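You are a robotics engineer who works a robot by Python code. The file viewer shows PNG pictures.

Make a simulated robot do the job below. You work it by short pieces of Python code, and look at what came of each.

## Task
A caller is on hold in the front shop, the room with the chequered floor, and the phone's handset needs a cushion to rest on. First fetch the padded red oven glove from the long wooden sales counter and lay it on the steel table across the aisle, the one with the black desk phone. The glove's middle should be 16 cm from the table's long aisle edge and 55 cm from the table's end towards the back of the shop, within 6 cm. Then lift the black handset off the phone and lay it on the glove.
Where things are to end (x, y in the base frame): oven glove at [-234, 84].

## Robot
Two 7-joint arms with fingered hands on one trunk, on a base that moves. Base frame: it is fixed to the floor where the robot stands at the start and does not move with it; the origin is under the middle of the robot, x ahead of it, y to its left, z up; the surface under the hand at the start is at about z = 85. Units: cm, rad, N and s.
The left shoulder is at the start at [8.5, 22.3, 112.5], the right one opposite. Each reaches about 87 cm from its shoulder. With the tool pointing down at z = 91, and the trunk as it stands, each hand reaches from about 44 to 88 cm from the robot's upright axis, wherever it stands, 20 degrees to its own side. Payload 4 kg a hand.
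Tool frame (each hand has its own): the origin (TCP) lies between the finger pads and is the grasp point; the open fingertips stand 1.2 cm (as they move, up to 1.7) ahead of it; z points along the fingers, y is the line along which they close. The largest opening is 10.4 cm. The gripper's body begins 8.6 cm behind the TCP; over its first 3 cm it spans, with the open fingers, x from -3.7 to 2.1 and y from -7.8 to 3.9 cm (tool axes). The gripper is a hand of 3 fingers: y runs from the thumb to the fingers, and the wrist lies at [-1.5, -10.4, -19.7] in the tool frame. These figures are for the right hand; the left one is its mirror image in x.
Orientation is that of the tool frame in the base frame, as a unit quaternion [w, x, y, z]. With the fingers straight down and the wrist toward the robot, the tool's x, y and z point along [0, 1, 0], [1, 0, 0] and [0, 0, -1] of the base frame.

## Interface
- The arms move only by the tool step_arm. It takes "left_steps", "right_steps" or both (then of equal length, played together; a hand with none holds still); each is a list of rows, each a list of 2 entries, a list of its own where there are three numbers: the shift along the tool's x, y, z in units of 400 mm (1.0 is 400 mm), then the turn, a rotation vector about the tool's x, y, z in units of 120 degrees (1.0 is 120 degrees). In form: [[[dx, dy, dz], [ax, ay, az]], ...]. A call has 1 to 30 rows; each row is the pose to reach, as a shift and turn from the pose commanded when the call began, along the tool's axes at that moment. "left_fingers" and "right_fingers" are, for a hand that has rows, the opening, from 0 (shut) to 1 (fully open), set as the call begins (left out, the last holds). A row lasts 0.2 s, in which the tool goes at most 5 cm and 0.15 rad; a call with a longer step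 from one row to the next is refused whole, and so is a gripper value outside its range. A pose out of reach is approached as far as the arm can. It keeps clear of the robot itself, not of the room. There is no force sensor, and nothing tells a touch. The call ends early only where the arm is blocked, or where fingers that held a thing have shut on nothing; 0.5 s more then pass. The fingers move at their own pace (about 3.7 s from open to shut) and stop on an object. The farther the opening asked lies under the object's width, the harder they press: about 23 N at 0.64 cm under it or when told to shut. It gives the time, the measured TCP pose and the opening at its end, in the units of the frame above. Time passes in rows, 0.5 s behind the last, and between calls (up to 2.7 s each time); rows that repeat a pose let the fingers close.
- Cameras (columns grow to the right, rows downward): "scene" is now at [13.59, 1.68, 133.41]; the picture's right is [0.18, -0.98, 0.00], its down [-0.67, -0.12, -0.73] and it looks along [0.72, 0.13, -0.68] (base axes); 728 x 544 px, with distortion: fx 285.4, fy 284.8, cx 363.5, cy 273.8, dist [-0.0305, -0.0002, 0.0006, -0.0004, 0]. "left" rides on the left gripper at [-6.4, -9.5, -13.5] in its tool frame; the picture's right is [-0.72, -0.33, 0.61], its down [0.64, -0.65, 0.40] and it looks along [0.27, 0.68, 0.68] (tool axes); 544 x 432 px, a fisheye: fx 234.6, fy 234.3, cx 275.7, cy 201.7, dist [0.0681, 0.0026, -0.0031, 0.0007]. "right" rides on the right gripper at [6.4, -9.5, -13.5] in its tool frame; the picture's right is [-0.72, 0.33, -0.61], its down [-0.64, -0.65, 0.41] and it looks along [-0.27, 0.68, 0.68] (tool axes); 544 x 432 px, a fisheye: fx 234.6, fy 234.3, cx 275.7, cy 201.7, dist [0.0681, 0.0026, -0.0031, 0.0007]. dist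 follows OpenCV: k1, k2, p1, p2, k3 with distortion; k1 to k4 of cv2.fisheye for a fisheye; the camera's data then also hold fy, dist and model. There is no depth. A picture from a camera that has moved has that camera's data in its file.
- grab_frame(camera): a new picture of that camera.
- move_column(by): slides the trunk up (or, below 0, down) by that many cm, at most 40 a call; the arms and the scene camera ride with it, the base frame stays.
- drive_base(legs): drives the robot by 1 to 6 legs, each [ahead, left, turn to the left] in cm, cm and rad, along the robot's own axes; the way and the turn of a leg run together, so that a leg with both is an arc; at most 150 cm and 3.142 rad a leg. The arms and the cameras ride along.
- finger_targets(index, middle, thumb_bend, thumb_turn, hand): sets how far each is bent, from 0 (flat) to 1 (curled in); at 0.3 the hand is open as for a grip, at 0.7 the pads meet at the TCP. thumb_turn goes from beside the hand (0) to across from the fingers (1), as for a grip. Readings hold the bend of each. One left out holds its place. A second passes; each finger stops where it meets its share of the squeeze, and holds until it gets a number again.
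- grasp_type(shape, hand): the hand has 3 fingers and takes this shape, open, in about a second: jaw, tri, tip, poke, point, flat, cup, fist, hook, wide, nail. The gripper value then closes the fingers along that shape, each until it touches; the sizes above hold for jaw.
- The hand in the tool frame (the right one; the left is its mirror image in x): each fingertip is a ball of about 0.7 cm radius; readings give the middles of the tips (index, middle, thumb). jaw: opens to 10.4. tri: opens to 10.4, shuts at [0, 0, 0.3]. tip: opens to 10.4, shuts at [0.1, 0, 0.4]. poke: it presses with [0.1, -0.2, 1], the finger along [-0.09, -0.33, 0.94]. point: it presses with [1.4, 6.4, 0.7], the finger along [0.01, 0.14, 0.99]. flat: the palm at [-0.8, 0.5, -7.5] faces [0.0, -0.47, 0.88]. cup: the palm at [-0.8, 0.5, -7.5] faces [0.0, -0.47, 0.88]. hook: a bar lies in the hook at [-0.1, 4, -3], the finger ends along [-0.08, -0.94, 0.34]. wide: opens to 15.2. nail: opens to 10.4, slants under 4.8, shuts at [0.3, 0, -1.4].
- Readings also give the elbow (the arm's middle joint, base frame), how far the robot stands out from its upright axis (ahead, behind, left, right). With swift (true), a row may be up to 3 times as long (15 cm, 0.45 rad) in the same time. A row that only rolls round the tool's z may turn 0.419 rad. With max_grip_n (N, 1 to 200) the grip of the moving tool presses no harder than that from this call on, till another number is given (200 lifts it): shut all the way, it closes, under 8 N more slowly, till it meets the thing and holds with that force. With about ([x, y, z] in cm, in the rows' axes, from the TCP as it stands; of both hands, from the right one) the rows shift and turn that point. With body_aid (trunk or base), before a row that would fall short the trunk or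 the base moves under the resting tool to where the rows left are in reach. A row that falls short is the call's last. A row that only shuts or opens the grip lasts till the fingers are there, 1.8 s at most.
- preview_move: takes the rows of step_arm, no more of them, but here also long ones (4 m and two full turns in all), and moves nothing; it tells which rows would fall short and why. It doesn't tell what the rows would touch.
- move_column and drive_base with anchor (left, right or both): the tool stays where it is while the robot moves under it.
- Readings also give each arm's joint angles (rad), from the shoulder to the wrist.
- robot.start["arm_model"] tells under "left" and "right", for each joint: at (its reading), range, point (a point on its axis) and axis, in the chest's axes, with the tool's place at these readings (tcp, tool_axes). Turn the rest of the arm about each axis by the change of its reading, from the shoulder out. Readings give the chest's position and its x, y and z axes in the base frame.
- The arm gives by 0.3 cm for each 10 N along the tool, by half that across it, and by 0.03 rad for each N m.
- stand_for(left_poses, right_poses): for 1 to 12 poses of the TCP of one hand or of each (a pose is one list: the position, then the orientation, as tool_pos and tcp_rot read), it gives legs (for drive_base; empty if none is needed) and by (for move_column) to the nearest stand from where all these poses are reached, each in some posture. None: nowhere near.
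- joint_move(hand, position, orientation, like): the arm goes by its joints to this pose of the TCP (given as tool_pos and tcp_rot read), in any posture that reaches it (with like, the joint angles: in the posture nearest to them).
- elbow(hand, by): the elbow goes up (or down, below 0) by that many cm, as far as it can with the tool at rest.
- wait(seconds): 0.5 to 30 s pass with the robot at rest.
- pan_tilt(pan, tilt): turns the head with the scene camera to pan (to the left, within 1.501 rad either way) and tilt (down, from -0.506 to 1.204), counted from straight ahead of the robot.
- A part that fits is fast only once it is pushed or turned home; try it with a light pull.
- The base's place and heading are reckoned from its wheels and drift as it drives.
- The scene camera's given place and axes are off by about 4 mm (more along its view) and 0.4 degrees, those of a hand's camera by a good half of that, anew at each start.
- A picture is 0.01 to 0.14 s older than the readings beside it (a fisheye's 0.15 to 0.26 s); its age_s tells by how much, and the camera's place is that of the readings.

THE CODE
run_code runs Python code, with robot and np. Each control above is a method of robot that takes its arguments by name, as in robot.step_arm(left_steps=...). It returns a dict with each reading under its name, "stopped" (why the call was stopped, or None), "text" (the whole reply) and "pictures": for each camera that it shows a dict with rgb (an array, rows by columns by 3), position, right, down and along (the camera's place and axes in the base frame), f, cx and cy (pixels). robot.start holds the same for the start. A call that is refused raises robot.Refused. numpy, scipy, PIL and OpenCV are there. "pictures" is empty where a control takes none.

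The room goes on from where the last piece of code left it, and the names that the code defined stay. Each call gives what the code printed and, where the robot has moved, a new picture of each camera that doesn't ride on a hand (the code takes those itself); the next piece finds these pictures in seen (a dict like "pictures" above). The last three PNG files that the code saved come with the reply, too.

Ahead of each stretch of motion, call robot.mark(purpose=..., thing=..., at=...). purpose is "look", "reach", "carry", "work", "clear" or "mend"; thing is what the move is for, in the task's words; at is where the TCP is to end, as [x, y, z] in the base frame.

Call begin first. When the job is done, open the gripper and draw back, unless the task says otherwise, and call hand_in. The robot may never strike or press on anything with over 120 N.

Request:
begin()

```text
The code runs in /workdir/runs/start0.
time: 0.0
left_tool_pos: [47.8, 32.99, 115.99]
left_tcp_rot: [0.0, 0.708, 0.707, -0.002]
left_width: 10.38
left_shape: jaw
left_bend: [0.3, 0.3, 0.3, 0.97]
left_fingertips: [[-0.55, 5.82, 0.24], [1.14, 5.9, 0.41], [-0.03, -5.94, 0.2]]
left_joint angles: [0.845, 1.405, 0.009, 2.03, 1.45, -1.831, 0.689]
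left_elbow: [21.24, 51.96, 113.69]
right_tool_pos: [51.03, -1.47, 108.28]
right_tcp_rot: [0.0, 0.707, 0.708, 0.0]
right_width: 10.36
right_shape: jaw
right_bend: [0.3, 0.3, 0.3, 0.97]
right_fingertips: [[0.57, 5.83, 0.33], [-1.08, 5.99, 0.33], [0.05, -5.82, 0.23]]
right_joint angles: [1.635, 0.84, -1.028, 2.023, -1.899, 1.723, -1.676]
right_elbow: [37.7, -34.68, 121.46]
trunk travel left (down, up): [-53.4, 40.6]
robot x, y, heading: [-0.03, -0.07, 0.004]
stands out: [58.6, 30.6, 59.6, 40.8]
chest position: [0.32, 0.1, 111.79]
chest axes: [[1.0, 0.0, -0.0024], [0.0, 1.0, -0.0012], [0.0024, 0.0012, 1.0]]
head pan, tilt: [0.182, 0.745]
at 0 s; pictures: scene
```

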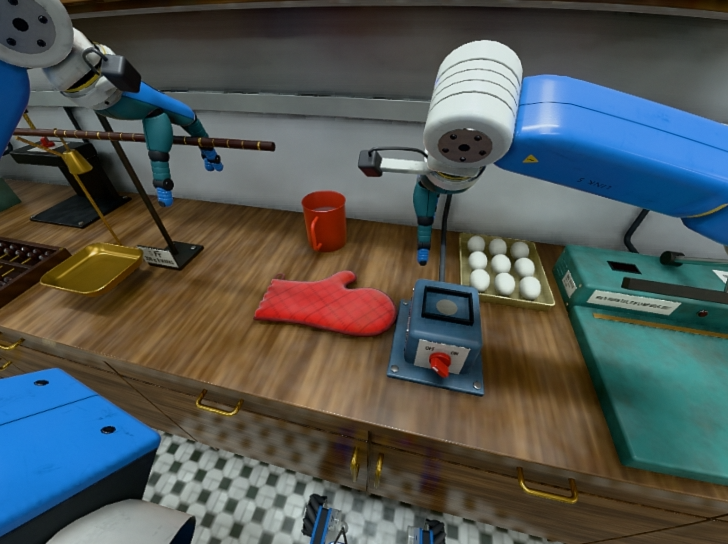

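```python
import numpy as np, cv2
from PIL import Image
s=robot.start
print(s.keys())
for k,v in s.items():
    if k not in('pictures','text'): print(k,v)
p=s['pictures']['scene']; print({k:v for k,v in p.items() if k!='rgb'})
Image.fromarray(p['rgb']).resize((1456,1088),Image.LANCZOS).save('s0.png')
for c in ['left','right']:
    r=robot.grab_frame(camera=c); pp=r['pictures'][c]; print({k:v for k,v in pp.items() if k!='rgb'})
    Image.fromarray(pp['rgb']).resize((1088,864),Image.LANCZOS).save(c+'.png')
print([m for m in dir(robot) if not m.startswith('_')])
```

```text
dict_keys(['stopped', 'text', 'time', 'left_tool_pos', 'left_tcp_rot', 'left_width', 'left_shape', 'left_bend', 'left_fingertips', 'left_joint angles', 'left_elbow', 'right_tool_pos', 'right_tcp_rot', 'right_width', 'right_shape', 'right_bend', 'right_fingertips', 'right_joint angles', 'right_elbow', 'trunk travel left (down, up)', 'robot x, y, heading', 'stands out', 'chest position', 'chest axes', 'head pan, tilt', 'pictures', 'arm_model'])
stopped None
time 0.0
left_tool_pos [47.8, 32.99, 115.99]
left_tcp_rot [0.0, 0.708, 0.707, -0.002]
left_width 10.38
left_shape jaw
left_bend [0.3, 0.3, 0.3, 0.97]
left_fingertips [[-0.55, 5.82, 0.24], [1.14, 5.9, 0.41], [-0.03, -5.94, 0.2]]
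left_joint angles [0.845, 1.405, 0.009, 2.03, 1.45, -1.831, 0.689]
left_elbow [21.24, 51.96, 113.69]
right_tool_pos [51.03, -1.47, 108.28]
right_tcp_rot [0.0, 0.707, 0.708, 0.0]
right_width 10.36
right_shape jaw
right_bend [0.3, 0.3, 0.3, 0.97]
right_fingertips [[0.57, 5.83, 0.33], [-1.08, 5.99, 0.33], [0.05, -5.82, 0.23]]
right_joint angles [1.635, 0.84, -1.028, 2.023, -1.899, 1.723, -1.676]
right_elbow [37.7, -34.68, 121.46]
trunk travel left (down, up) [-53.4, 40.6]
robot x, y, heading [-0.03, -0.07, 0.004]
stands out [58.6, 30.6, 59.6, 40.8]
chest position [0.32, 0.1, 111.79]
chest axes [[1.0, 0.0, -0.0024], [0.0, 1.0, -0.0012], [0.0024, 0.0012, 1.0]]
head pan, tilt [0.182, 0.745]
arm_model {'left': {'at': [0.84509, 1.40534, 0.00855, 2.02999, 1.45002, -1.83137, 0.68888], 'range': [[-1.15192, 2.96706], [-0.40143, 2.56563], [-2.56563, 2.56563], [0.03491, 2.51327], [-2.86234, 2.86234], [-2.00713, 2.00713], [-3.00197, 3.00197]], 'point': [[6.73, 15.36, 0.12], [8.27, 22.15, 0.8], [11.5, 31.2, 0.62], [20.99, 51.63, 2.37], [27.26, 47.58, 9.99], [36.82, 34.21, 24.25], [40.14, 34.22, 19.87]], 'axis': [[0.0007, -0.955, -0.2967], [0.6619, -0.222, 0.716], [-0.3358, -0.9418, 0.0185], [0.6758, -0.2546, -0.6917], [-0.4394, 0.6144, -0.6554], [-0.5061, -0.772, -0.3845], [-0.604, -0.001, 0.797]], 'slides': [False, False, False, False, False, False, False], 'tcp': [47.32, 32.72, 4.56], 'tool_axes': [[-0.0007, 1.0, 0.0008], [1.0, 0.0007, 0.0027], [0.0027, 0.0008, -1.0]]}, 'right': {'at': [1.63468, 0.83968, -1.02748, 2.02353, -1.89962, 1.72264, -1.67552], 'range': [[-1.15192, 2.96706], [-0.40143, 2.56563], [-2.56563, 2.56563], [0.03491, 2.51327], [-2.86234, 2.86234], [-2.00713, 2.00713], [-3.00197, 3.00197]], 'point': [[6.73, -15.64, 0.08], [8.79, -21.99, 2.18], [17.0, -26.55, 4.16], [37.38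, -34.61, 9.68], [40.12, -24.69, 12.52], [39.91, -3.31, 16.53], [43.24, -3.3, 12.15]], 'axis': [[-0.0007, -0.9557, 0.2943], [0.0661, -0.2937, -0.9536], [0.8556, -0.475, 0.2057], [-0.322, -0.1774, 0.93], [-0.0097, 0.9829, 0.1841], [-0.792, 0.1048, -0.6014], [0.6049, 0.0013, -0.7963]], 'slides': [False, False, False, False, False, False, False], 'tcp': [50.43, -1.77, -3.16], 'tool_axes': [[-0.0006, 1.0, 0.0013], [1.0, 0.0006, 0.0039], [0.0039, 0.0013, -1.0]]}}
{'position': array([ 13.59,   1.68, 133.41]), 'right': array([ 1.798e-01, -9.837e-01,  8.000e-04]), 'down': array([-0.6686, -0.1228, -0.7334]), 'along': array([ 0.7216,  0.1314, -0.6797]), 'f': 285.4, 'cx': 363.5, 'cy': 273.8, 'fy': 284.8, 'dist': array([-0.0305, -0.0002,  0.0006, -0.0004,  0.    ]), 'model': 'radial', 'age_s': 0.049}
{'position': array([ 38.42,  26.57, 129.46]), 'right': array([-0.327 , -0.7212, -0.6107]), 'down': array([-0.6544,  0.639 , -0.4042]), 'along': array([ 0.6817,  0.2675, -0.6809]), 'f': 234.6, 'cx': 275.7, 'cy': 201.7, 'fy': 234.3, 'dist': array([ 0.0681,  0.0026, -0.0031,  0.0007]), 'model': 'fisheye', 'age_s': 0.247}
{'position': array([ 41.55,   5.06, 121.82]), 'right': array([ 0.3267, -0.7192,  0.6132]), 'down': array([-0.6525, -0.641 , -0.4041]), 'along': array([ 0.6837, -0.2681, -0.6787]), 'f': 234.6, 'cx': 275.7, 'cy': 201.7, 'fy': 234.3, 'dist': array([ 0.0681,  0.0026, -0.0031,  0.0007]), 'model': 'fisheye', 'age_s': 0.206}
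['Refused', 'start']
at 0 s; pictures: s0.png, left.png, right.png
```

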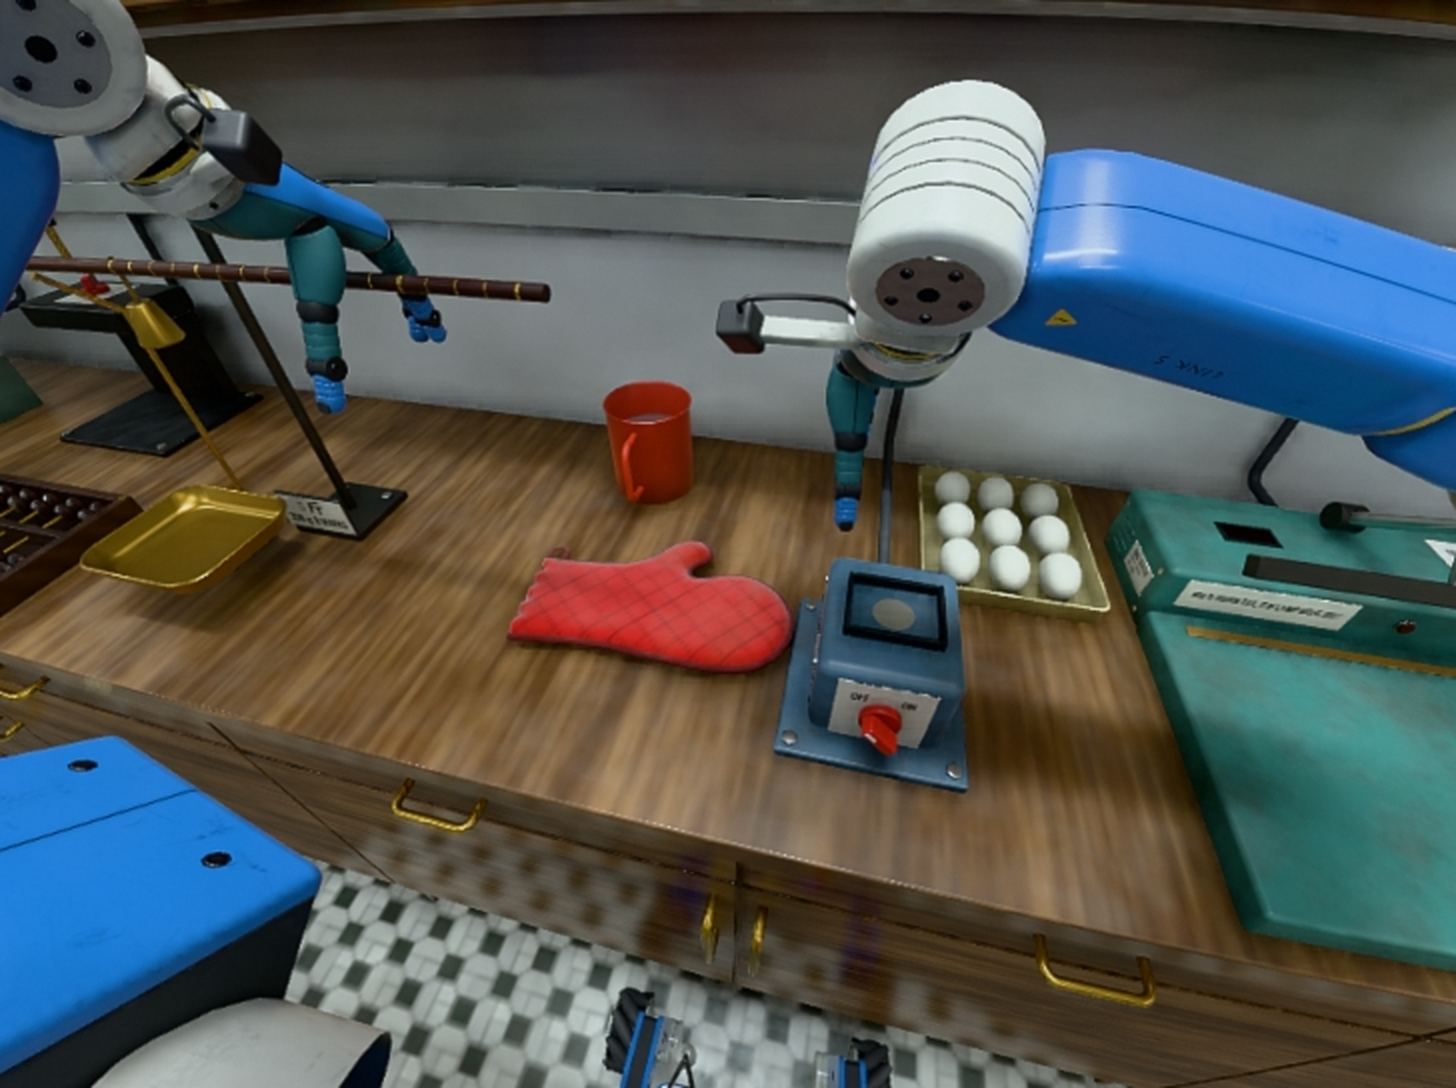

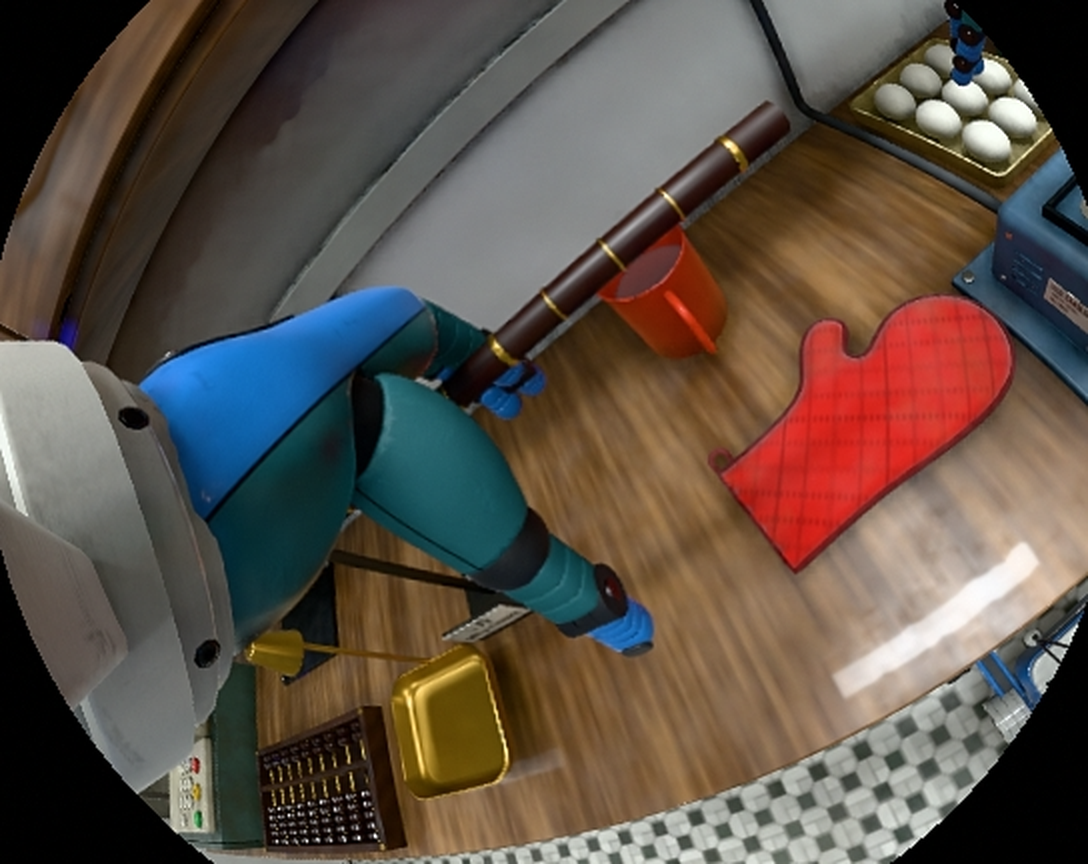

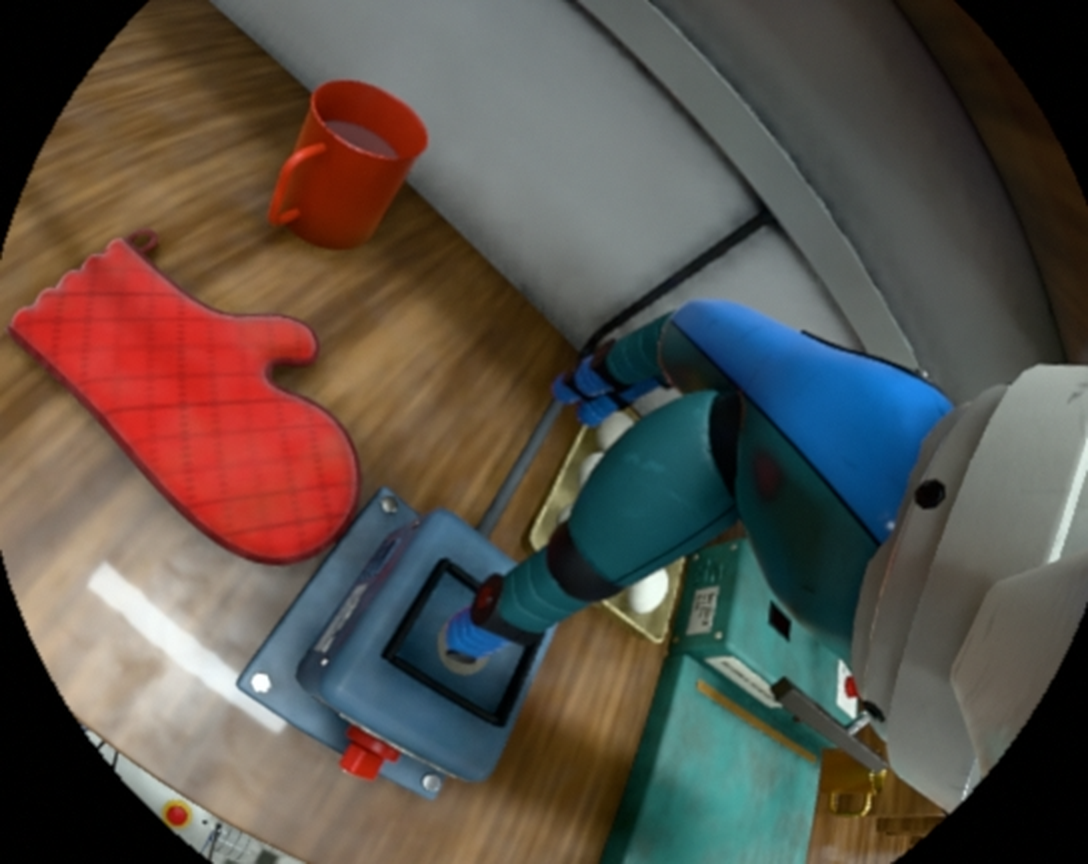

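```python
from scipy.spatial.transform import Rotation as Rot
def K(c): return np.array([[c['f'],0,c['cx']],[0,c.get('fy',c['f']),c['cy']],[0,0,1.]])
def Rc(c): return np.stack([c['right'],c['down'],c['along']],1)
def ray(c,u,v):
    pt=np.array([[[u,v]]],float)
    if c.get('model')=='fisheye': n=cv2.fisheye.undistortPoints(pt,K(c),np.array(c['dist'],float))[0,0]
    else: n=cv2.undistortPointsIter(pt,K(c),np.array(c['dist'],float),None,None,(3,100,1e-9))[0,0]
    d=Rc(c)@np.array([n[0],n[1],1.]); return d/np.linalg.norm(d)
def onz(c,u,v,z):
    d=ray(c,u,v); o=np.array(c['position']); return o+d*(z-o[2])/d[2]
def proj(c,P):
    P=np.atleast_2d(np.array(P,float)); q=(P-c['position'])@Rc(c)
    D=np.array(c['dist'],float)
    if c.get('model')=='fisheye':
        r=np.hypot(q[:,0],q[:,1]); th=np.arctan2(r,q[:,2]); td=th*(1+D[0]*th**2+D[1]*th**4+D[2]*th**6+D[3]*th**8)
        x=q[:,0]/np.maximum(r,1e-9)*td; y=q[:,1]/np.maximum(r,1e-9)*td
        x[th>1.5]=1e3
    else:
        x0=q[:,0]/q[:,2]; y0=q[:,1]/q[:,2]; r2=x0**2+y0**2; k=1+D[0]*r2+D[1]*r2**2+D[4]*r2**3
        x=x0*k+2*D[2]*x0*y0+D[3]*(r2+2*x0**2); y=y0*k+D[2]*(r2+2*y0**2)+2*D[3]*x0*y0
        x[(q[:,2]<=0)|(r2>6)]=1e3
    return np.stack([c['f']*x+c['cx'],c.get('fy',c['f'])*y+c['cy']],1)
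def tri(*obs):
    A=np.zeros((3,3));b=np.zeros(3);L=[]
    for c,u,v in obs:
        d=ray(c,u,v);M=np.eye(3)-np.outer(d,d);A+=M;b+=M@c['position'];L.append((M,c['position']))
    P=np.linalg.solve(A,b); return P.round(2),[round(float(np.linalg.norm(M@(P-o))),2) for M,o in L]
def ortho(c,z,x0,x1,y0,y1,s=15,grid=5):
    # up = +x, left = +y
    xs=np.arange(x1,x0,-1/s); ys=np.arange(y1,y0,-1/s)
    X,Y=np.meshgrid(xs,ys,indexing='ij'); P=np.stack([X.ravel(),Y.ravel(),np.full(X.size,z)],1)
    uv=proj(c,P).astype(np.float32).reshape(X.shape+(2,))
    im=cv2.remap(np.ascontiguousarray(c['rgb']),uv[...,0],uv[...,1],cv2.INTER_CUBIC)
    ov=im.copy()
    for x in np.arange(np.ceil(x0/grid)*grid,x1,grid):
        r=int((x1-x)*s); cv2.line(ov,(0,r),(im.shape[1],r),(255,255,0),1)
    for y in np.arange(np.ceil(y0/grid)*grid,y1,grid):
        r=int((y1-y)*s); cv2.line(ov,(r,0),(r,im.shape[0]),(255,255,0),1)
    im=cv2.addWeighted(im,.7,ov,.3,0)
    for x in np.arange(np.ceil(x0/grid)*grid,x1,grid): cv2.putText(im,str(int(x)),(2,int((x1-x)*s)-2),0,.4,(0,255,255),1)
    for y in np.arange(np.ceil(y0/grid)*grid,y1,grid): cv2.putText(im,str(int(y)),(int((y1-y)*s)+2,12),0,.4,(0,255,255),1)
    return im
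def save(a,n,k=1):
    im=Image.fromarray(a)
    if k!=1: im=im.resize((int(im.width*k),int(im.height*k)),Image.LANCZOS)
    im.save(n)
def grab(c): return robot.grab_frame(camera=c)['pictures'][c]
S0=s['pictures']['scene'];L0=grab('left');R0=grab('right')
h=lambda u,v:((u-.5)/2,(v-.5)/2)
print('cuff near corner',tri((S0,*h(508,638)),(L0,*h(797,572)),(R0,*h(10,330))))
print('loop',tri((S0,*h(560,553)),(L0,*h(720,460)),(R0,*h(143,241))))
print('thumb tip',tri((S0,*h(706,546)),(L0,*h(826,320)),(R0,*h(316,340))))
print('bolt',tri((S0,*h(809,606)),(L0,*h(968,277)),(R0,*h(389,505))))
print('bolt2',tri((S0,*h(789,737)),(R0,*h(261,683))))
print('beam end',tri((S0,*h(548,293)),(L0,*h(778,114))))
print('beam ring1',tri((S0,*h(517,291)),(L0,*h(733,153))))
print('beam ring2',tri((S0,*h(484,289)),(L0,*h(671,205))))
print('beam ring3',tri((S0,*h(454,287)),(L0,*h(611,254))))
save(np.concatenate([ortho(c,86,30,75,-5,40,12) for c in (S0,L0,R0)],1),'o.png')
save(S0['rgb'][250:350,240:420],'c.png',7)
```

```text
cuff near corner (array([46.44, 30.61, 86.09]), [0.49, 0.4, 0.18])
loop (array([59.65, 30.37, 86.18]), [0.43, 0.43, 0.01])
thumb tip (array([63.49, 13.  , 86.99]), [0.61, 0.51, 0.1])
bolt (array([56.2 , -0.1 , 86.88]), [0.68, 0.55, 0.17])
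bolt2 (array([40.15,  0.67, 86.2 ]), [0.21, 0.21])
beam end (array([ 49.06,  19.79, 121.03]), [0.38, 0.38])
beam ring1 (array([ 48.82,  21.77, 121.16]), [0.42, 0.42])
beam ring2 (array([ 48.88,  24.1 , 121.16]), [0.44, 0.44])
beam ring3 (array([ 48.99,  26.28, 121.17]), [0.48, 0.48])
at 0 s; pictures: o.png, c.png
```

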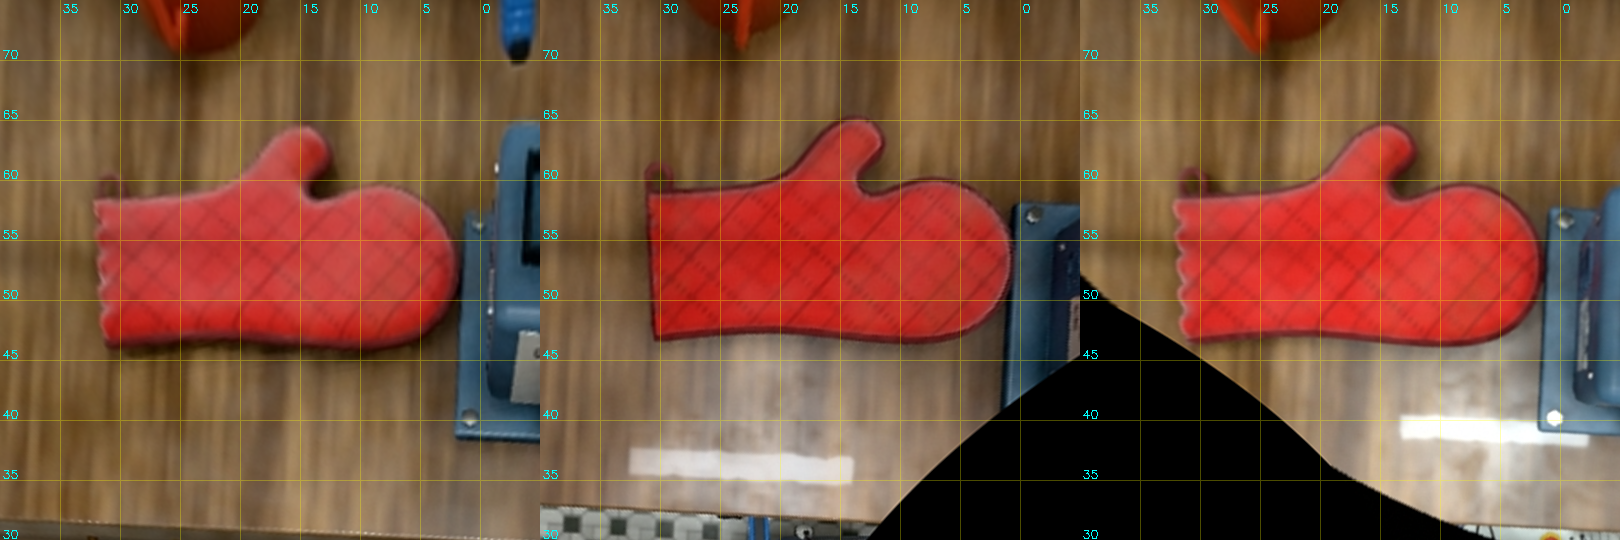

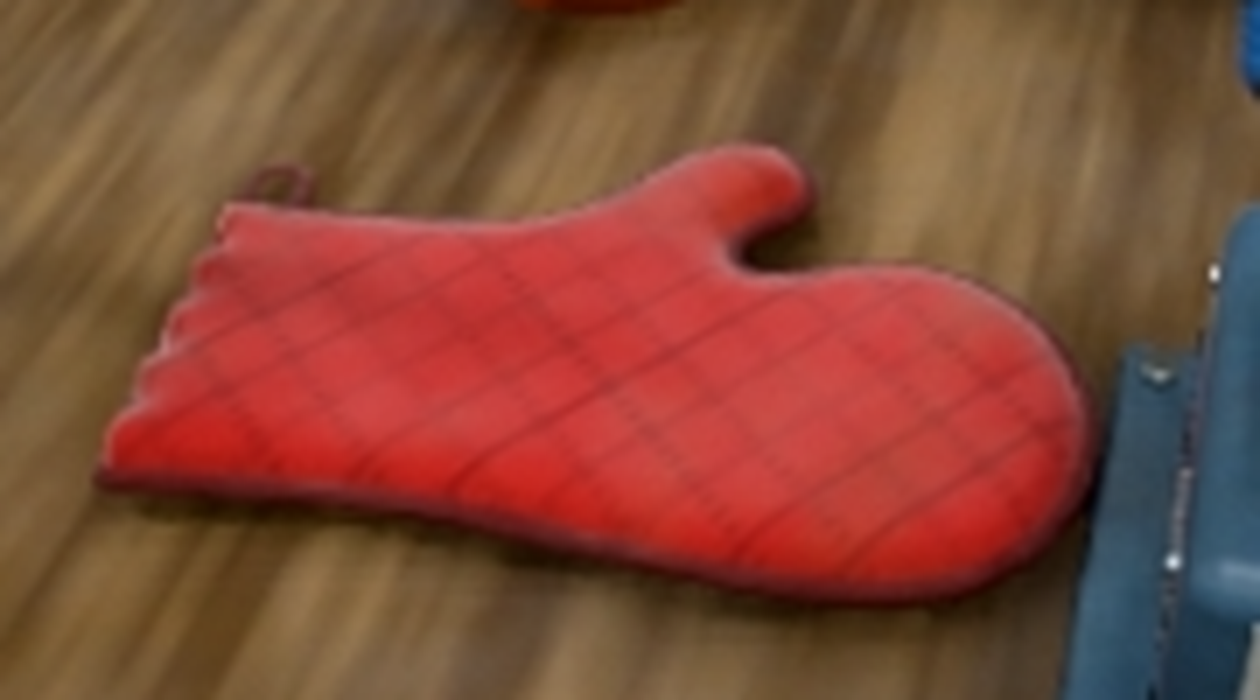

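```python
def view(c,fwd,up=(0,0,1),f=400,W=900,H=700):
    fwd=np.array(fwd,float);fwd/=np.linalg.norm(fwd);r=np.cross(fwd,up);r/=np.linalg.norm(r);d=np.cross(fwd,r)
    U,V=np.meshgrid(np.arange(W)-W/2,np.arange(H)-H/2)
    P=c['position']+ (fwd[None]*f+U.reshape(-1,1)*r+V.reshape(-1,1)*d)
    uv=proj(c,P).astype(np.float32).reshape(H,W,2)
    im=cv2.remap(np.ascontiguousarray(c['rgb']),uv[...,0],uv[...,1],cv2.INTER_CUBIC)
    return dict(rgb=im,position=c['position'],right=r,down=d,along=fwd,f=f,fy=f,cx=W/2,cy=H/2,dist=np.zeros(5),model='radial')
for n,c in (('a',S0),('b',L0),('c',R0)):
    v=view(c,(1,0,0),f=300); save(v['rgb'],n+'.png')
print(onz(S0,*h(550,420),85),onz(S0,*h(800,450),85),onz(S0,*h(1100,487),85))
for uv in [(700,3),(700,15),(300,22),(1200,18)]:
    d=ray(S0,*h(*uv));print(uv,d,d[2]/d[0])
```

```text
[90.46701997 45.5901167  85.        ] [88.85459405  4.07947506 85.        ] [ 87.41090699 -39.26419539  85.        ]
(700, 3) [0.97627355 0.21414764 0.03210507] 0.032885317007794346
(700, 15) [0.97650181 0.214556   0.02024685] 0.020734064523530285
(300, 22) [0.76819086 0.63989965 0.02027914] 0.026398569203414407
(1200, 18) [ 0.92920653 -0.36857924  0.02691783] 0.02896862132454335
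at 0 s; pictures: a.png, b.png, c.png
```

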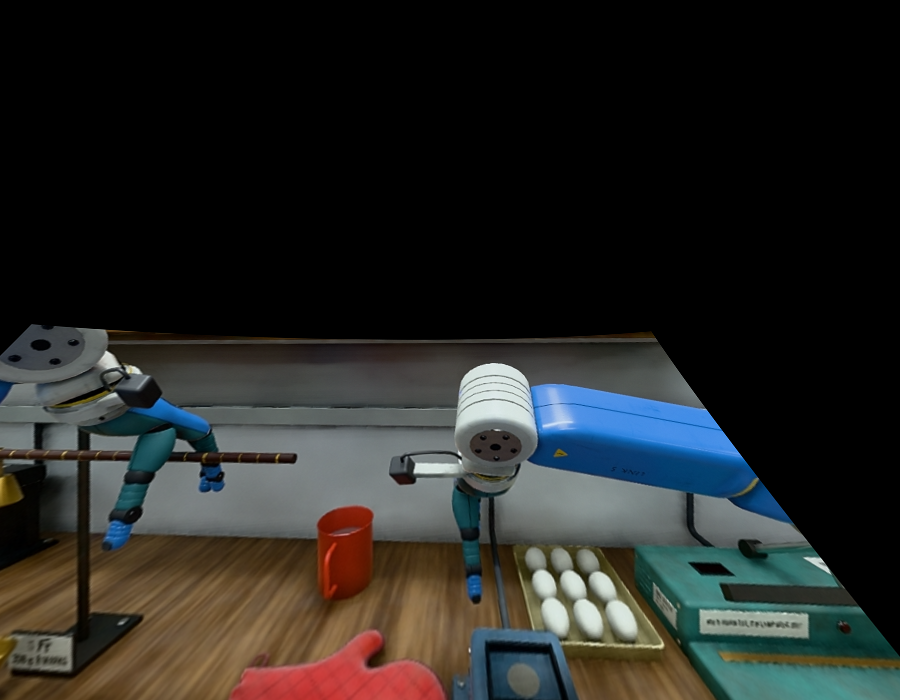

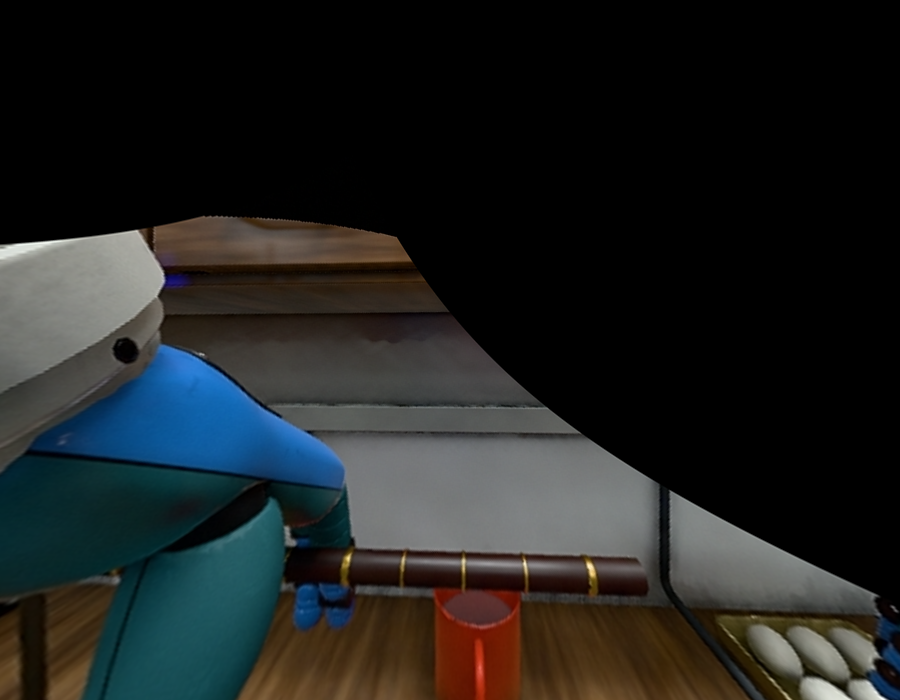

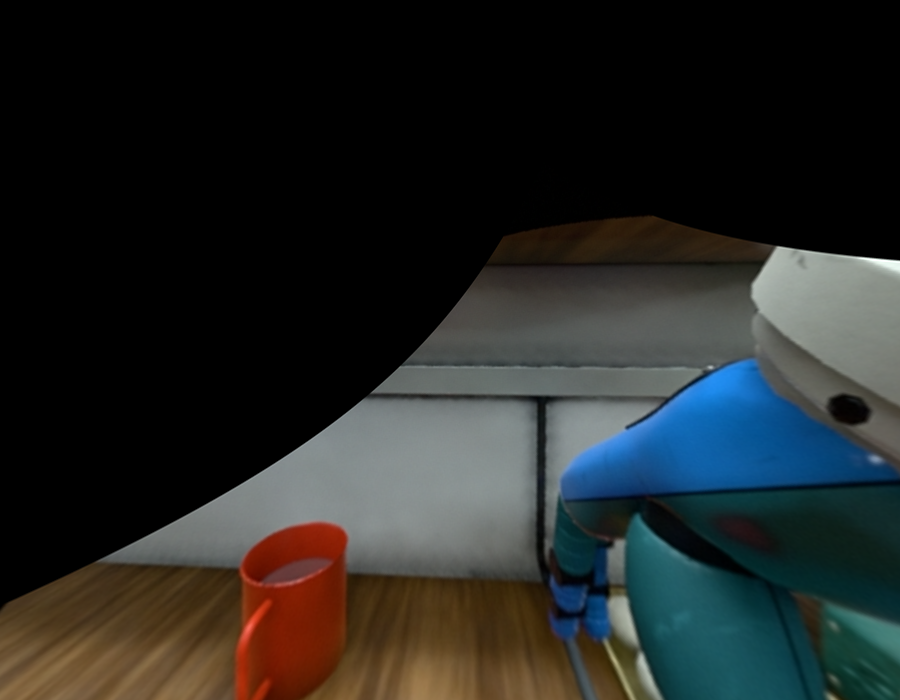

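```python
def orthoraw(c,z,x0,x1,y0,y1,s=6):
    xs=np.arange(x1,x0,-1/s); ys=np.arange(y1,y0,-1/s)
    X,Y=np.meshgrid(xs,ys,indexing='ij'); P=np.stack([X.ravel(),Y.ravel(),np.full(X.size,z)],1)
    uv=proj(c,P).astype(np.float32).reshape(X.shape+(2,))
    g=cv2.remap(c['rgb'].astype(np.float32).mean(2),uv[...,0],uv[...,1],cv2.INTER_CUBIC)
    return cv2.GaussianBlur(g,(0,0),1)-cv2.GaussianBlur(g,(0,0),6)
def sweep(a,b,box,zs):
    sc=[np.corrcoef(orthoraw(a,z,*box).ravel(),orthoraw(b,z,*box).ravel())[0,1] for z in zs]
    i=int(np.argmax(sc));return round(zs[i],2),round(sc[i],2)
zs=np.arange(82,91,.1)
for box in [(62,78,0,11),(62,69,20,38),(49,57,8,28)]:
    print(box,sweep(L0,R0,box,zs),sweep(S0,L0,box,zs),sweep(S0,R0,box,zs))
def q2R(q): return Rot.from_quat([q[1],q[2],q[3],q[0]])
def R2q(R): q=R.as_quat(); return [float(q[3]),float(q[0]),float(q[1]),float(q[2])]
DOWN=Rot.from_matrix(np.array([[0,1,0],[1,0,0],[0,0,-1.]]).T)
def yawR(a,pitch=0): return Rot.from_euler('z',a)*Rot.from_euler('y',pitch)*DOWN
state=s
def rd():
    global state
    state=robot.grab_frame(camera='scene'); return state
def pose(hd,st=None):
    st=st or state; return np.array(st[hd+'_tool_pos'],float),q2R(st[hd+'_tcp_rot'])
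from scipy.interpolate import PchipInterpolator
from scipy.spatial.transform import Slerp
def path(p0,R0_,wps,R1=None,n=10,ease=True):
    P=np.array([p0]+list(wps),float); d=np.r_[0,np.cumsum(np.linalg.norm(np.diff(P,axis=0),axis=1)+1e-6)];d/=d[-1]
    f=PchipInterpolator(d,P); t=np.arange(1,n+1)/n
    if ease: t=0.5*t+0.5*(3*t**2-2*t**3)
    sl=Slerp([0,1],Rot.concatenate([R0_,R1 if R1 is not None else R0_]))
    return [(f(x),sl(min(x,1))) for x in t]
def rows(p0,R0_,pts):
    return [[(R0_.inv().apply(p-p0)/40).tolist(),((R0_.inv()*R).as_rotvec()/np.radians(120)).tolist()] for p,R in pts]
def plan(hd,wps,R1=None,n=10,ease=True):
    p0,R0_=pose(hd); return rows(p0,R0_,path(p0,R0_,wps,R1,n,ease))
def show(r):
    print(r['text'])
r=rd(); print(r['text'])
print('post base',tri((S0,*h(347,503)),(L0,*h(500,596))))
print('pan',onz(S0,*h(180,540),92))
```

```text
(62, 78, 0, 11) (np.float64(86.2), np.float64(0.94)) (np.float64(86.5), np.float64(0.82)) (np.float64(87.1), np.float64(0.84))
(62, 69, 20, 38) (np.float64(85.5), np.float64(0.96)) (np.float64(85.8), np.float64(0.85)) (np.float64(84.3), np.float64(0.92))
(49, 57, 8, 28) (np.float64(88.1), np.float64(0.76)) (np.float64(87.5), np.float64(0.3)) (np.float64(86.8), np.float64(0.8))
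taken
post base (array([61.07, 59.61, 88.5 ]), [0.38, 0.38])
pan [47.88002425 70.03271064 92.        ]
at 0 s; pictures: none, as the robot has not moved
```

```python
state=s
Ls=plan('left',[[48,33,122],[46.5,33.5,126],[40,36,126],[35,39,121]],None,12)
Rs=plan('right',[[51.5,6,103],[52.5,13,96],[53.1,22,92]],yawR(0.06),12)
print(robot.preview_move(left_steps=Ls,right_steps=Rs)['text'])
Rs2=plan('right',[[51.5,6,103],[52.5,13,96],[53.1,22,92],[53.1,22,85.5]],yawR(0.06),16)
print(robot.preview_move(right_steps=Rs2)['text'])
```

```text
every row is in reach
left fingertips at the last pose, as now bent (base frame): [[40.7, 38.3, 120.8], [40.8, 40.0, 120.7], [29.0, 38.9, 120.9]]
right fingertips at the last pose, as now bent (base frame): [[58.7, 22.8, 91.9], [58.9, 21.1, 91.8], [47.0, 21.5, 92.0]]
every row is in reach
right fingertips at the last pose, as now bent (base frame): [[58.7, 22.8, 85.4], [58.9, 21.1, 85.3], [47.0, 21.5, 85.5]]
at 0 s; pictures: scene
```

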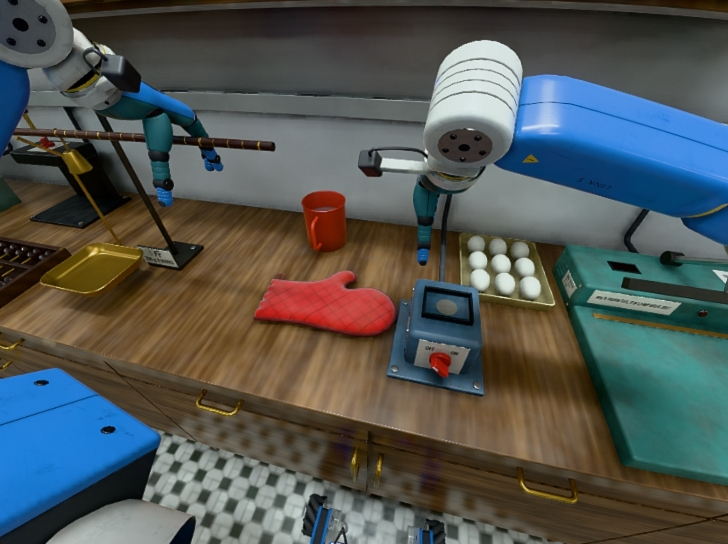

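```python
robot.mark(purpose='reach',thing='oven glove',at=[53.1,22,86])
state=robot.grasp_type(shape='wide',hand='right')
Ls=plan('left',[[48,33,122],[46.5,33.5,126],[40,36,126],[35,39,121]],None,12)
Rs=plan('right',[[51,6,103.5],[51.7,14,96],[53.1,22,91]],yawR(0.06),12)
state=robot.step_arm(left_steps=Ls,right_steps=Rs); show(state)
R1=grab('right');L1=grab('left');S1=grab('scene')
save(R1['rgb'],'right.png',2);save(L1['rgb'],'left.png',2)
```

```text
time: 4.6
left_tool_pos: [34.91, 38.9, 121.1]
left_tcp_rot: [0.0, 0.708, 0.707, -0.003]
left_width: 10.38
left_shape: jaw
left_bend: [0.3, 0.3, 0.3, 0.97]
left_fingertips: [[-0.55, 5.82, 0.24], [1.14, 5.9, 0.41], [-0.03, -5.94, 0.2]]
left_joint angles: [1.321, 2.368, -0.705, 2.122, 2.152, -1.34, 0.337]
left_elbow: [-3.66, 48.17, 127.49]
right_tool_pos: [52.9, 21.89, 91.17]
right_tcp_rot: [0.0, 0.685, 0.728, 0.002]
right_width: 15.17
right_shape: wide
right_bend: [0.14, 0.16, 0.0, 1.0]
right_fingertips: [[0.55, 8.18, -1.39], [-1.14, 8.26, -1.33], [0.03, -8.28, -1.5]]
right_joint angles: [1.628, 0.106, -1.346, 1.384, -2.21, 1.477, -1.559]
right_elbow: [39.97, -12.46, 113.5]
left joints allow a turn about the tool's z of: [1.745, -1.92]
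right joints allow a turn about the tool's z of: [0.698, -1.047]
trunk travel left (down, up): [-53.4, 40.6]
robot x, y, heading: [-0.03, -0.07, 0.004]
stands out: [62.6, 30.7, 56.2, 31.1]
chest position: [0.24, 0.19, 111.86]
chest axes: [[1.0, 0.0, -0.0018], [0.0, 1.0, -0.0022], [0.0018, 0.0022, 1.0]]
head pan, tilt: [0.182, 0.745]
at 5 s; pictures: scene, right.png, left.png
```

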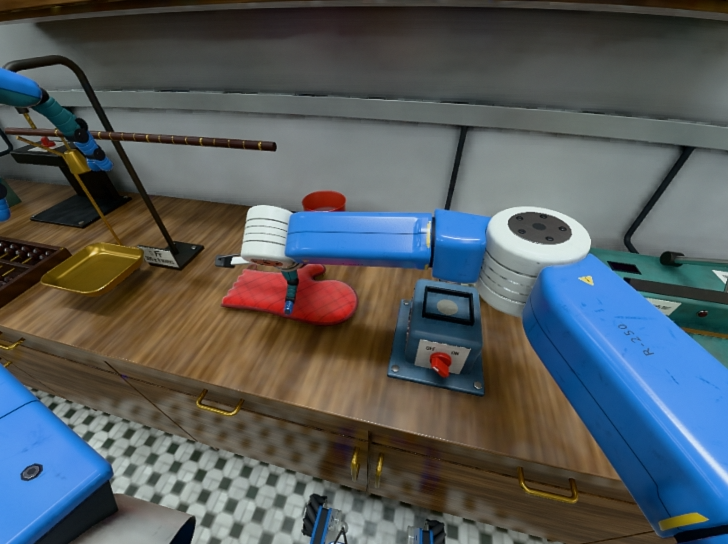

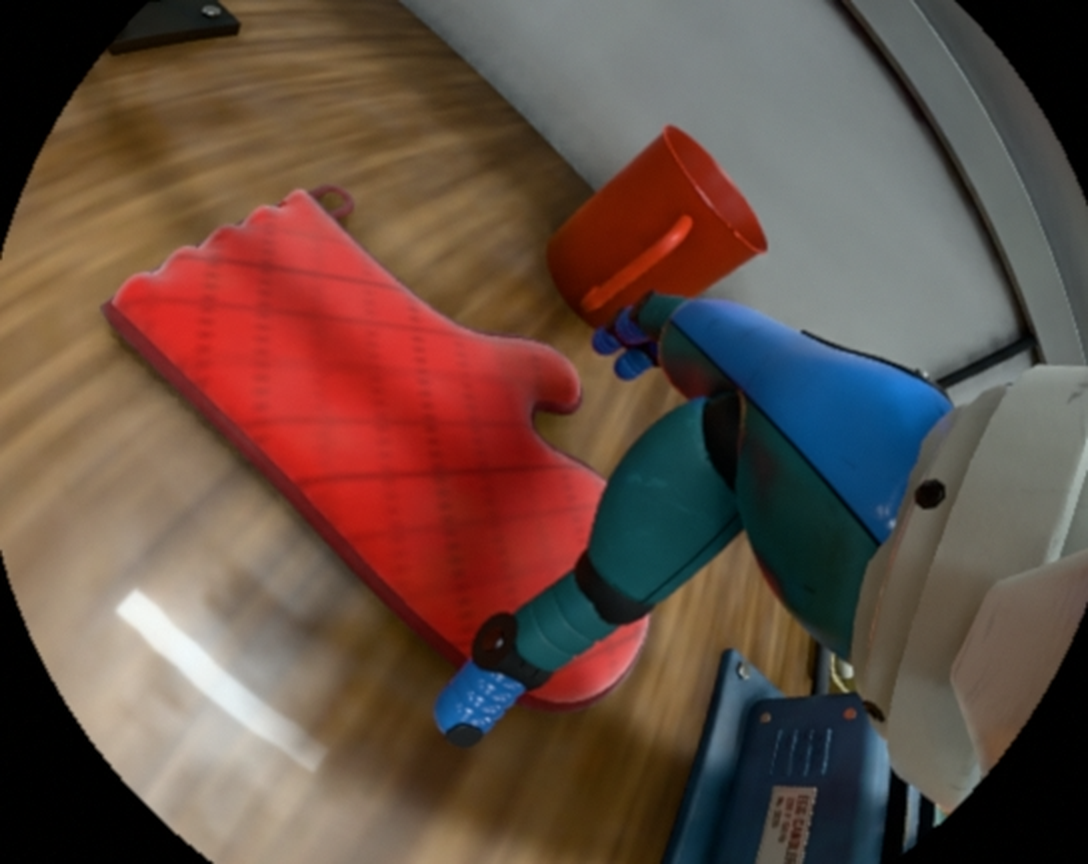

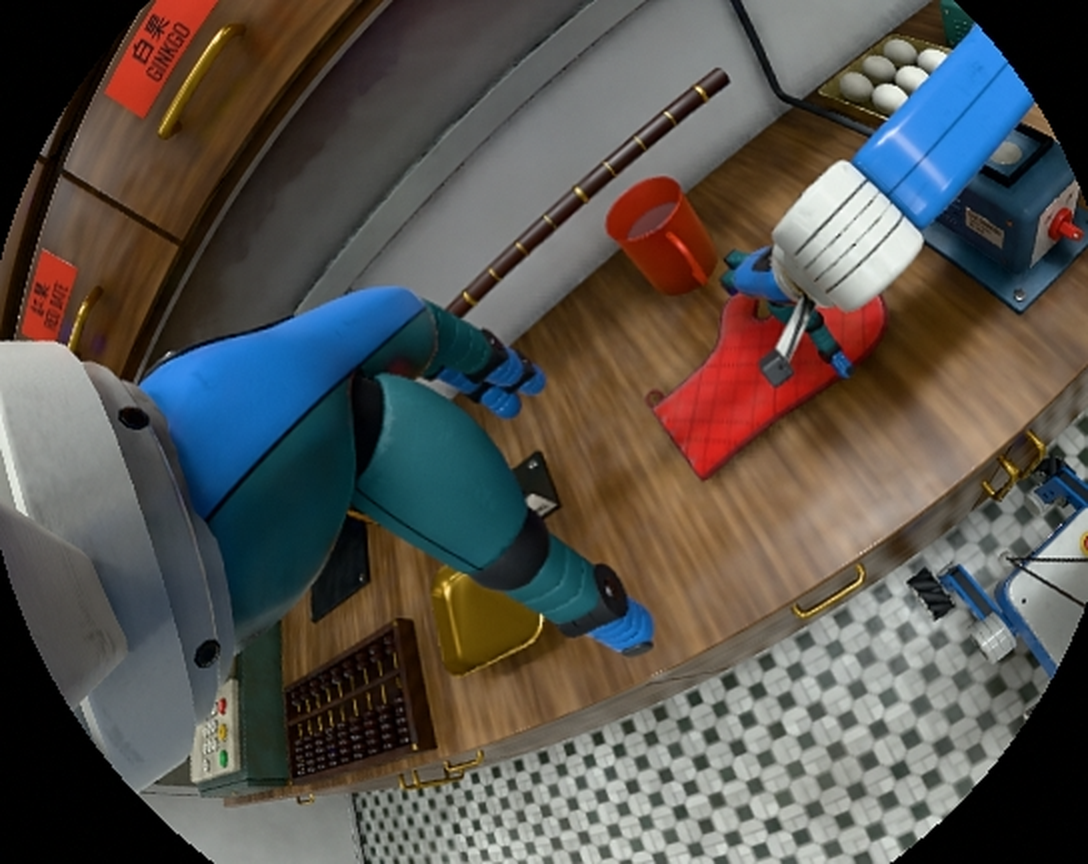

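```python
R1=grab('right');L1=grab('left');S1=grab('scene')
save(np.concatenate([ortho(c,86.2,30,75,0,45,12) for c in (S1,L1,R1)],1),'o.png')
for box in [(62,70,34,44),(62,69,26,38),(40,45,35,44),(50,60,42,48),(49,57,26,36)]:
    print(box,sweep(L1,R1,box,zs),sweep(L0,R1,box,zs),sweep(R0,R1,box,zs),sweep(L0,L1,box,zs))
print('cuff near corner',tri((L1,*h(703,480)),(R1,*h(103,306))))
print('loop',tri((L1,*h(655,398)),(R1,*h(333,203))))
print('bolt',tri((R1,*h(743,670)),(R0,*h(389,505)),(L0,*h(968,277))))
save(np.concatenate([S0['rgb'][150:400,100:560],S1['rgb'][150:400,100:560]],0),'c.png',2.5)
```

```text
(62, 70, 34, 44) (np.float64(85.5), np.float64(0.71)) (np.float64(85.6), np.float64(0.76)) (np.float64(85.4), np.float64(0.82)) (np.float64(85.5), np.float64(0.72))
(62, 69, 26, 38) (np.float64(85.9), np.float64(0.8)) (np.float64(87.4), np.float64(0.62)) (np.float64(85.3), np.float64(0.62)) (np.float64(85.9), np.float64(0.78))
numpy/lib/_function_base_impl.py:3065: RuntimeWarning: invalid value encountered in divide
  c /= stddev[:, None]
numpy/lib/_function_base_impl.py:3066: RuntimeWarning: invalid value encountered in divide
  c /= stddev[None, :]
(40, 45, 35, 44) (np.float64(85.3), np.float64(0.14)) (np.float64(85.6), np.float64(0.19)) (np.float64(82.0), np.float64(nan)) (np.float64(84.8), np.float64(0.96))
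(50, 60, 42, 48) (np.float64(85.2), np.float64(0.92)) (np.float64(82.3), np.float64(0.29)) (np.float64(85.7), np.float64(0.2)) (np.float64(83.4), np.float64(0.52))
(49, 57, 26, 36) (np.float64(85.9), np.float64(0.71)) (np.float64(88.1), np.float64(0.29)) (np.float64(87.5), np.float64(0.37)) (np.float64(89.5), np.float64(0.22))
cuff near corner (array([48.36, 39.12, 87.33]), [0.15, 0.15])
loop (array([61.81, 38.45, 86.45]), [0.31, 0.31])
bolt (array([56.66, -0.54, 86.31]), [0.17, 0.23, 0.38])
at 5 s; pictures: o.png, c.png
```

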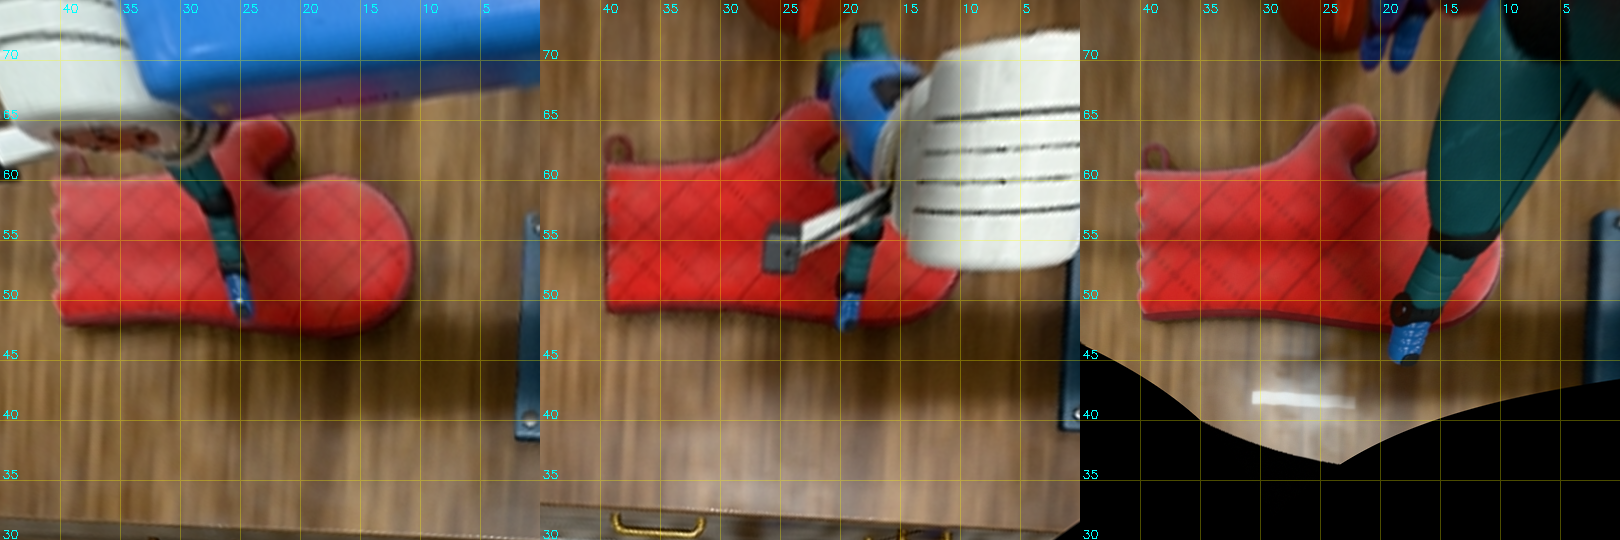

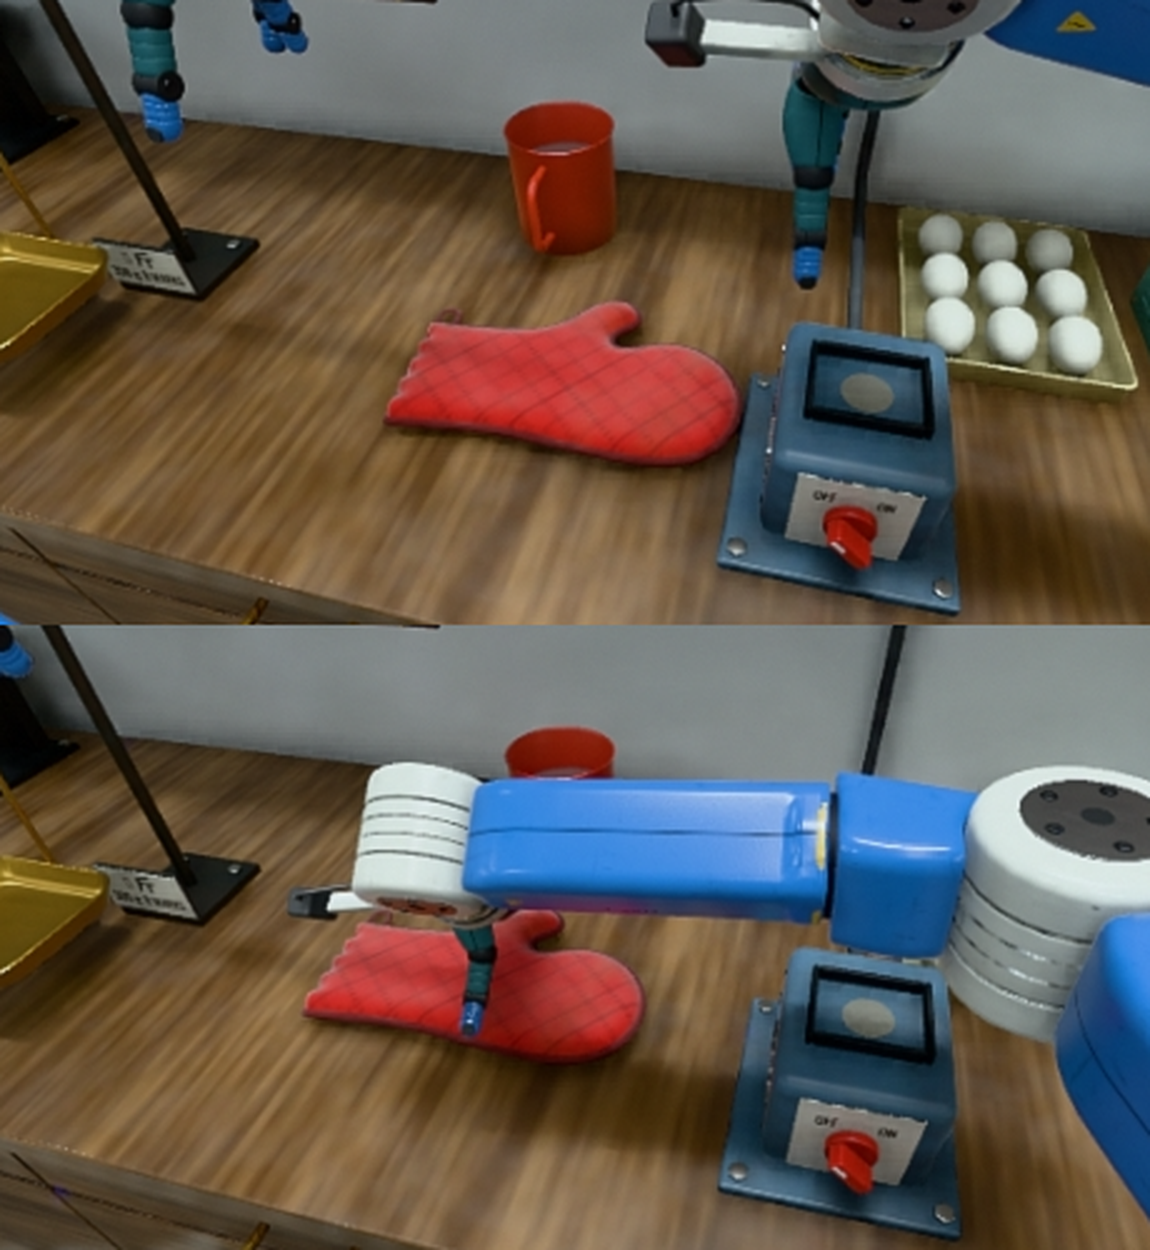

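```python
Rs=plan('right',[[54.0,27.5,90.5],[54.6,30.2,88.8],[54.7,30.3,86.1]],yawR(0.07),7)
pv=robot.preview_move(right_steps=Rs);print(pv['text'])
if 'every row is in reach' in pv['text']:
    robot.mark(purpose='reach',thing='oven glove',at=[54.7,30.3,86.1])
    state=robot.step_arm(right_steps=Rs); show(state)
    R2=grab('right');L2=grab('left');S2=grab('scene')
    save(R2['rgb'],'right.png',2);save(L2['rgb'][100:280,280:480],'left.png',5)
```

```text
right hand would fall short: row 5, 6, 7 (row 5: the arm would meet the robot's body; short by 2.0 cm and 0.0 rad; no clear posture reaches the last pose from here; it does with the base 7.1 cm ahead and 7.1 to the left; it does with the tool turned by [0.262, 0.017, 0.0] rad about the base axes; with body_aid the robot looks for a place from which the rows are in reach)
right fingertips at the last pose, as now bent (base frame): [[62.8, 31.4, 87.5], [63.1, 29.7, 87.4], [46.4, 29.7, 87.6]]
at 5 s; pictures: scene
```

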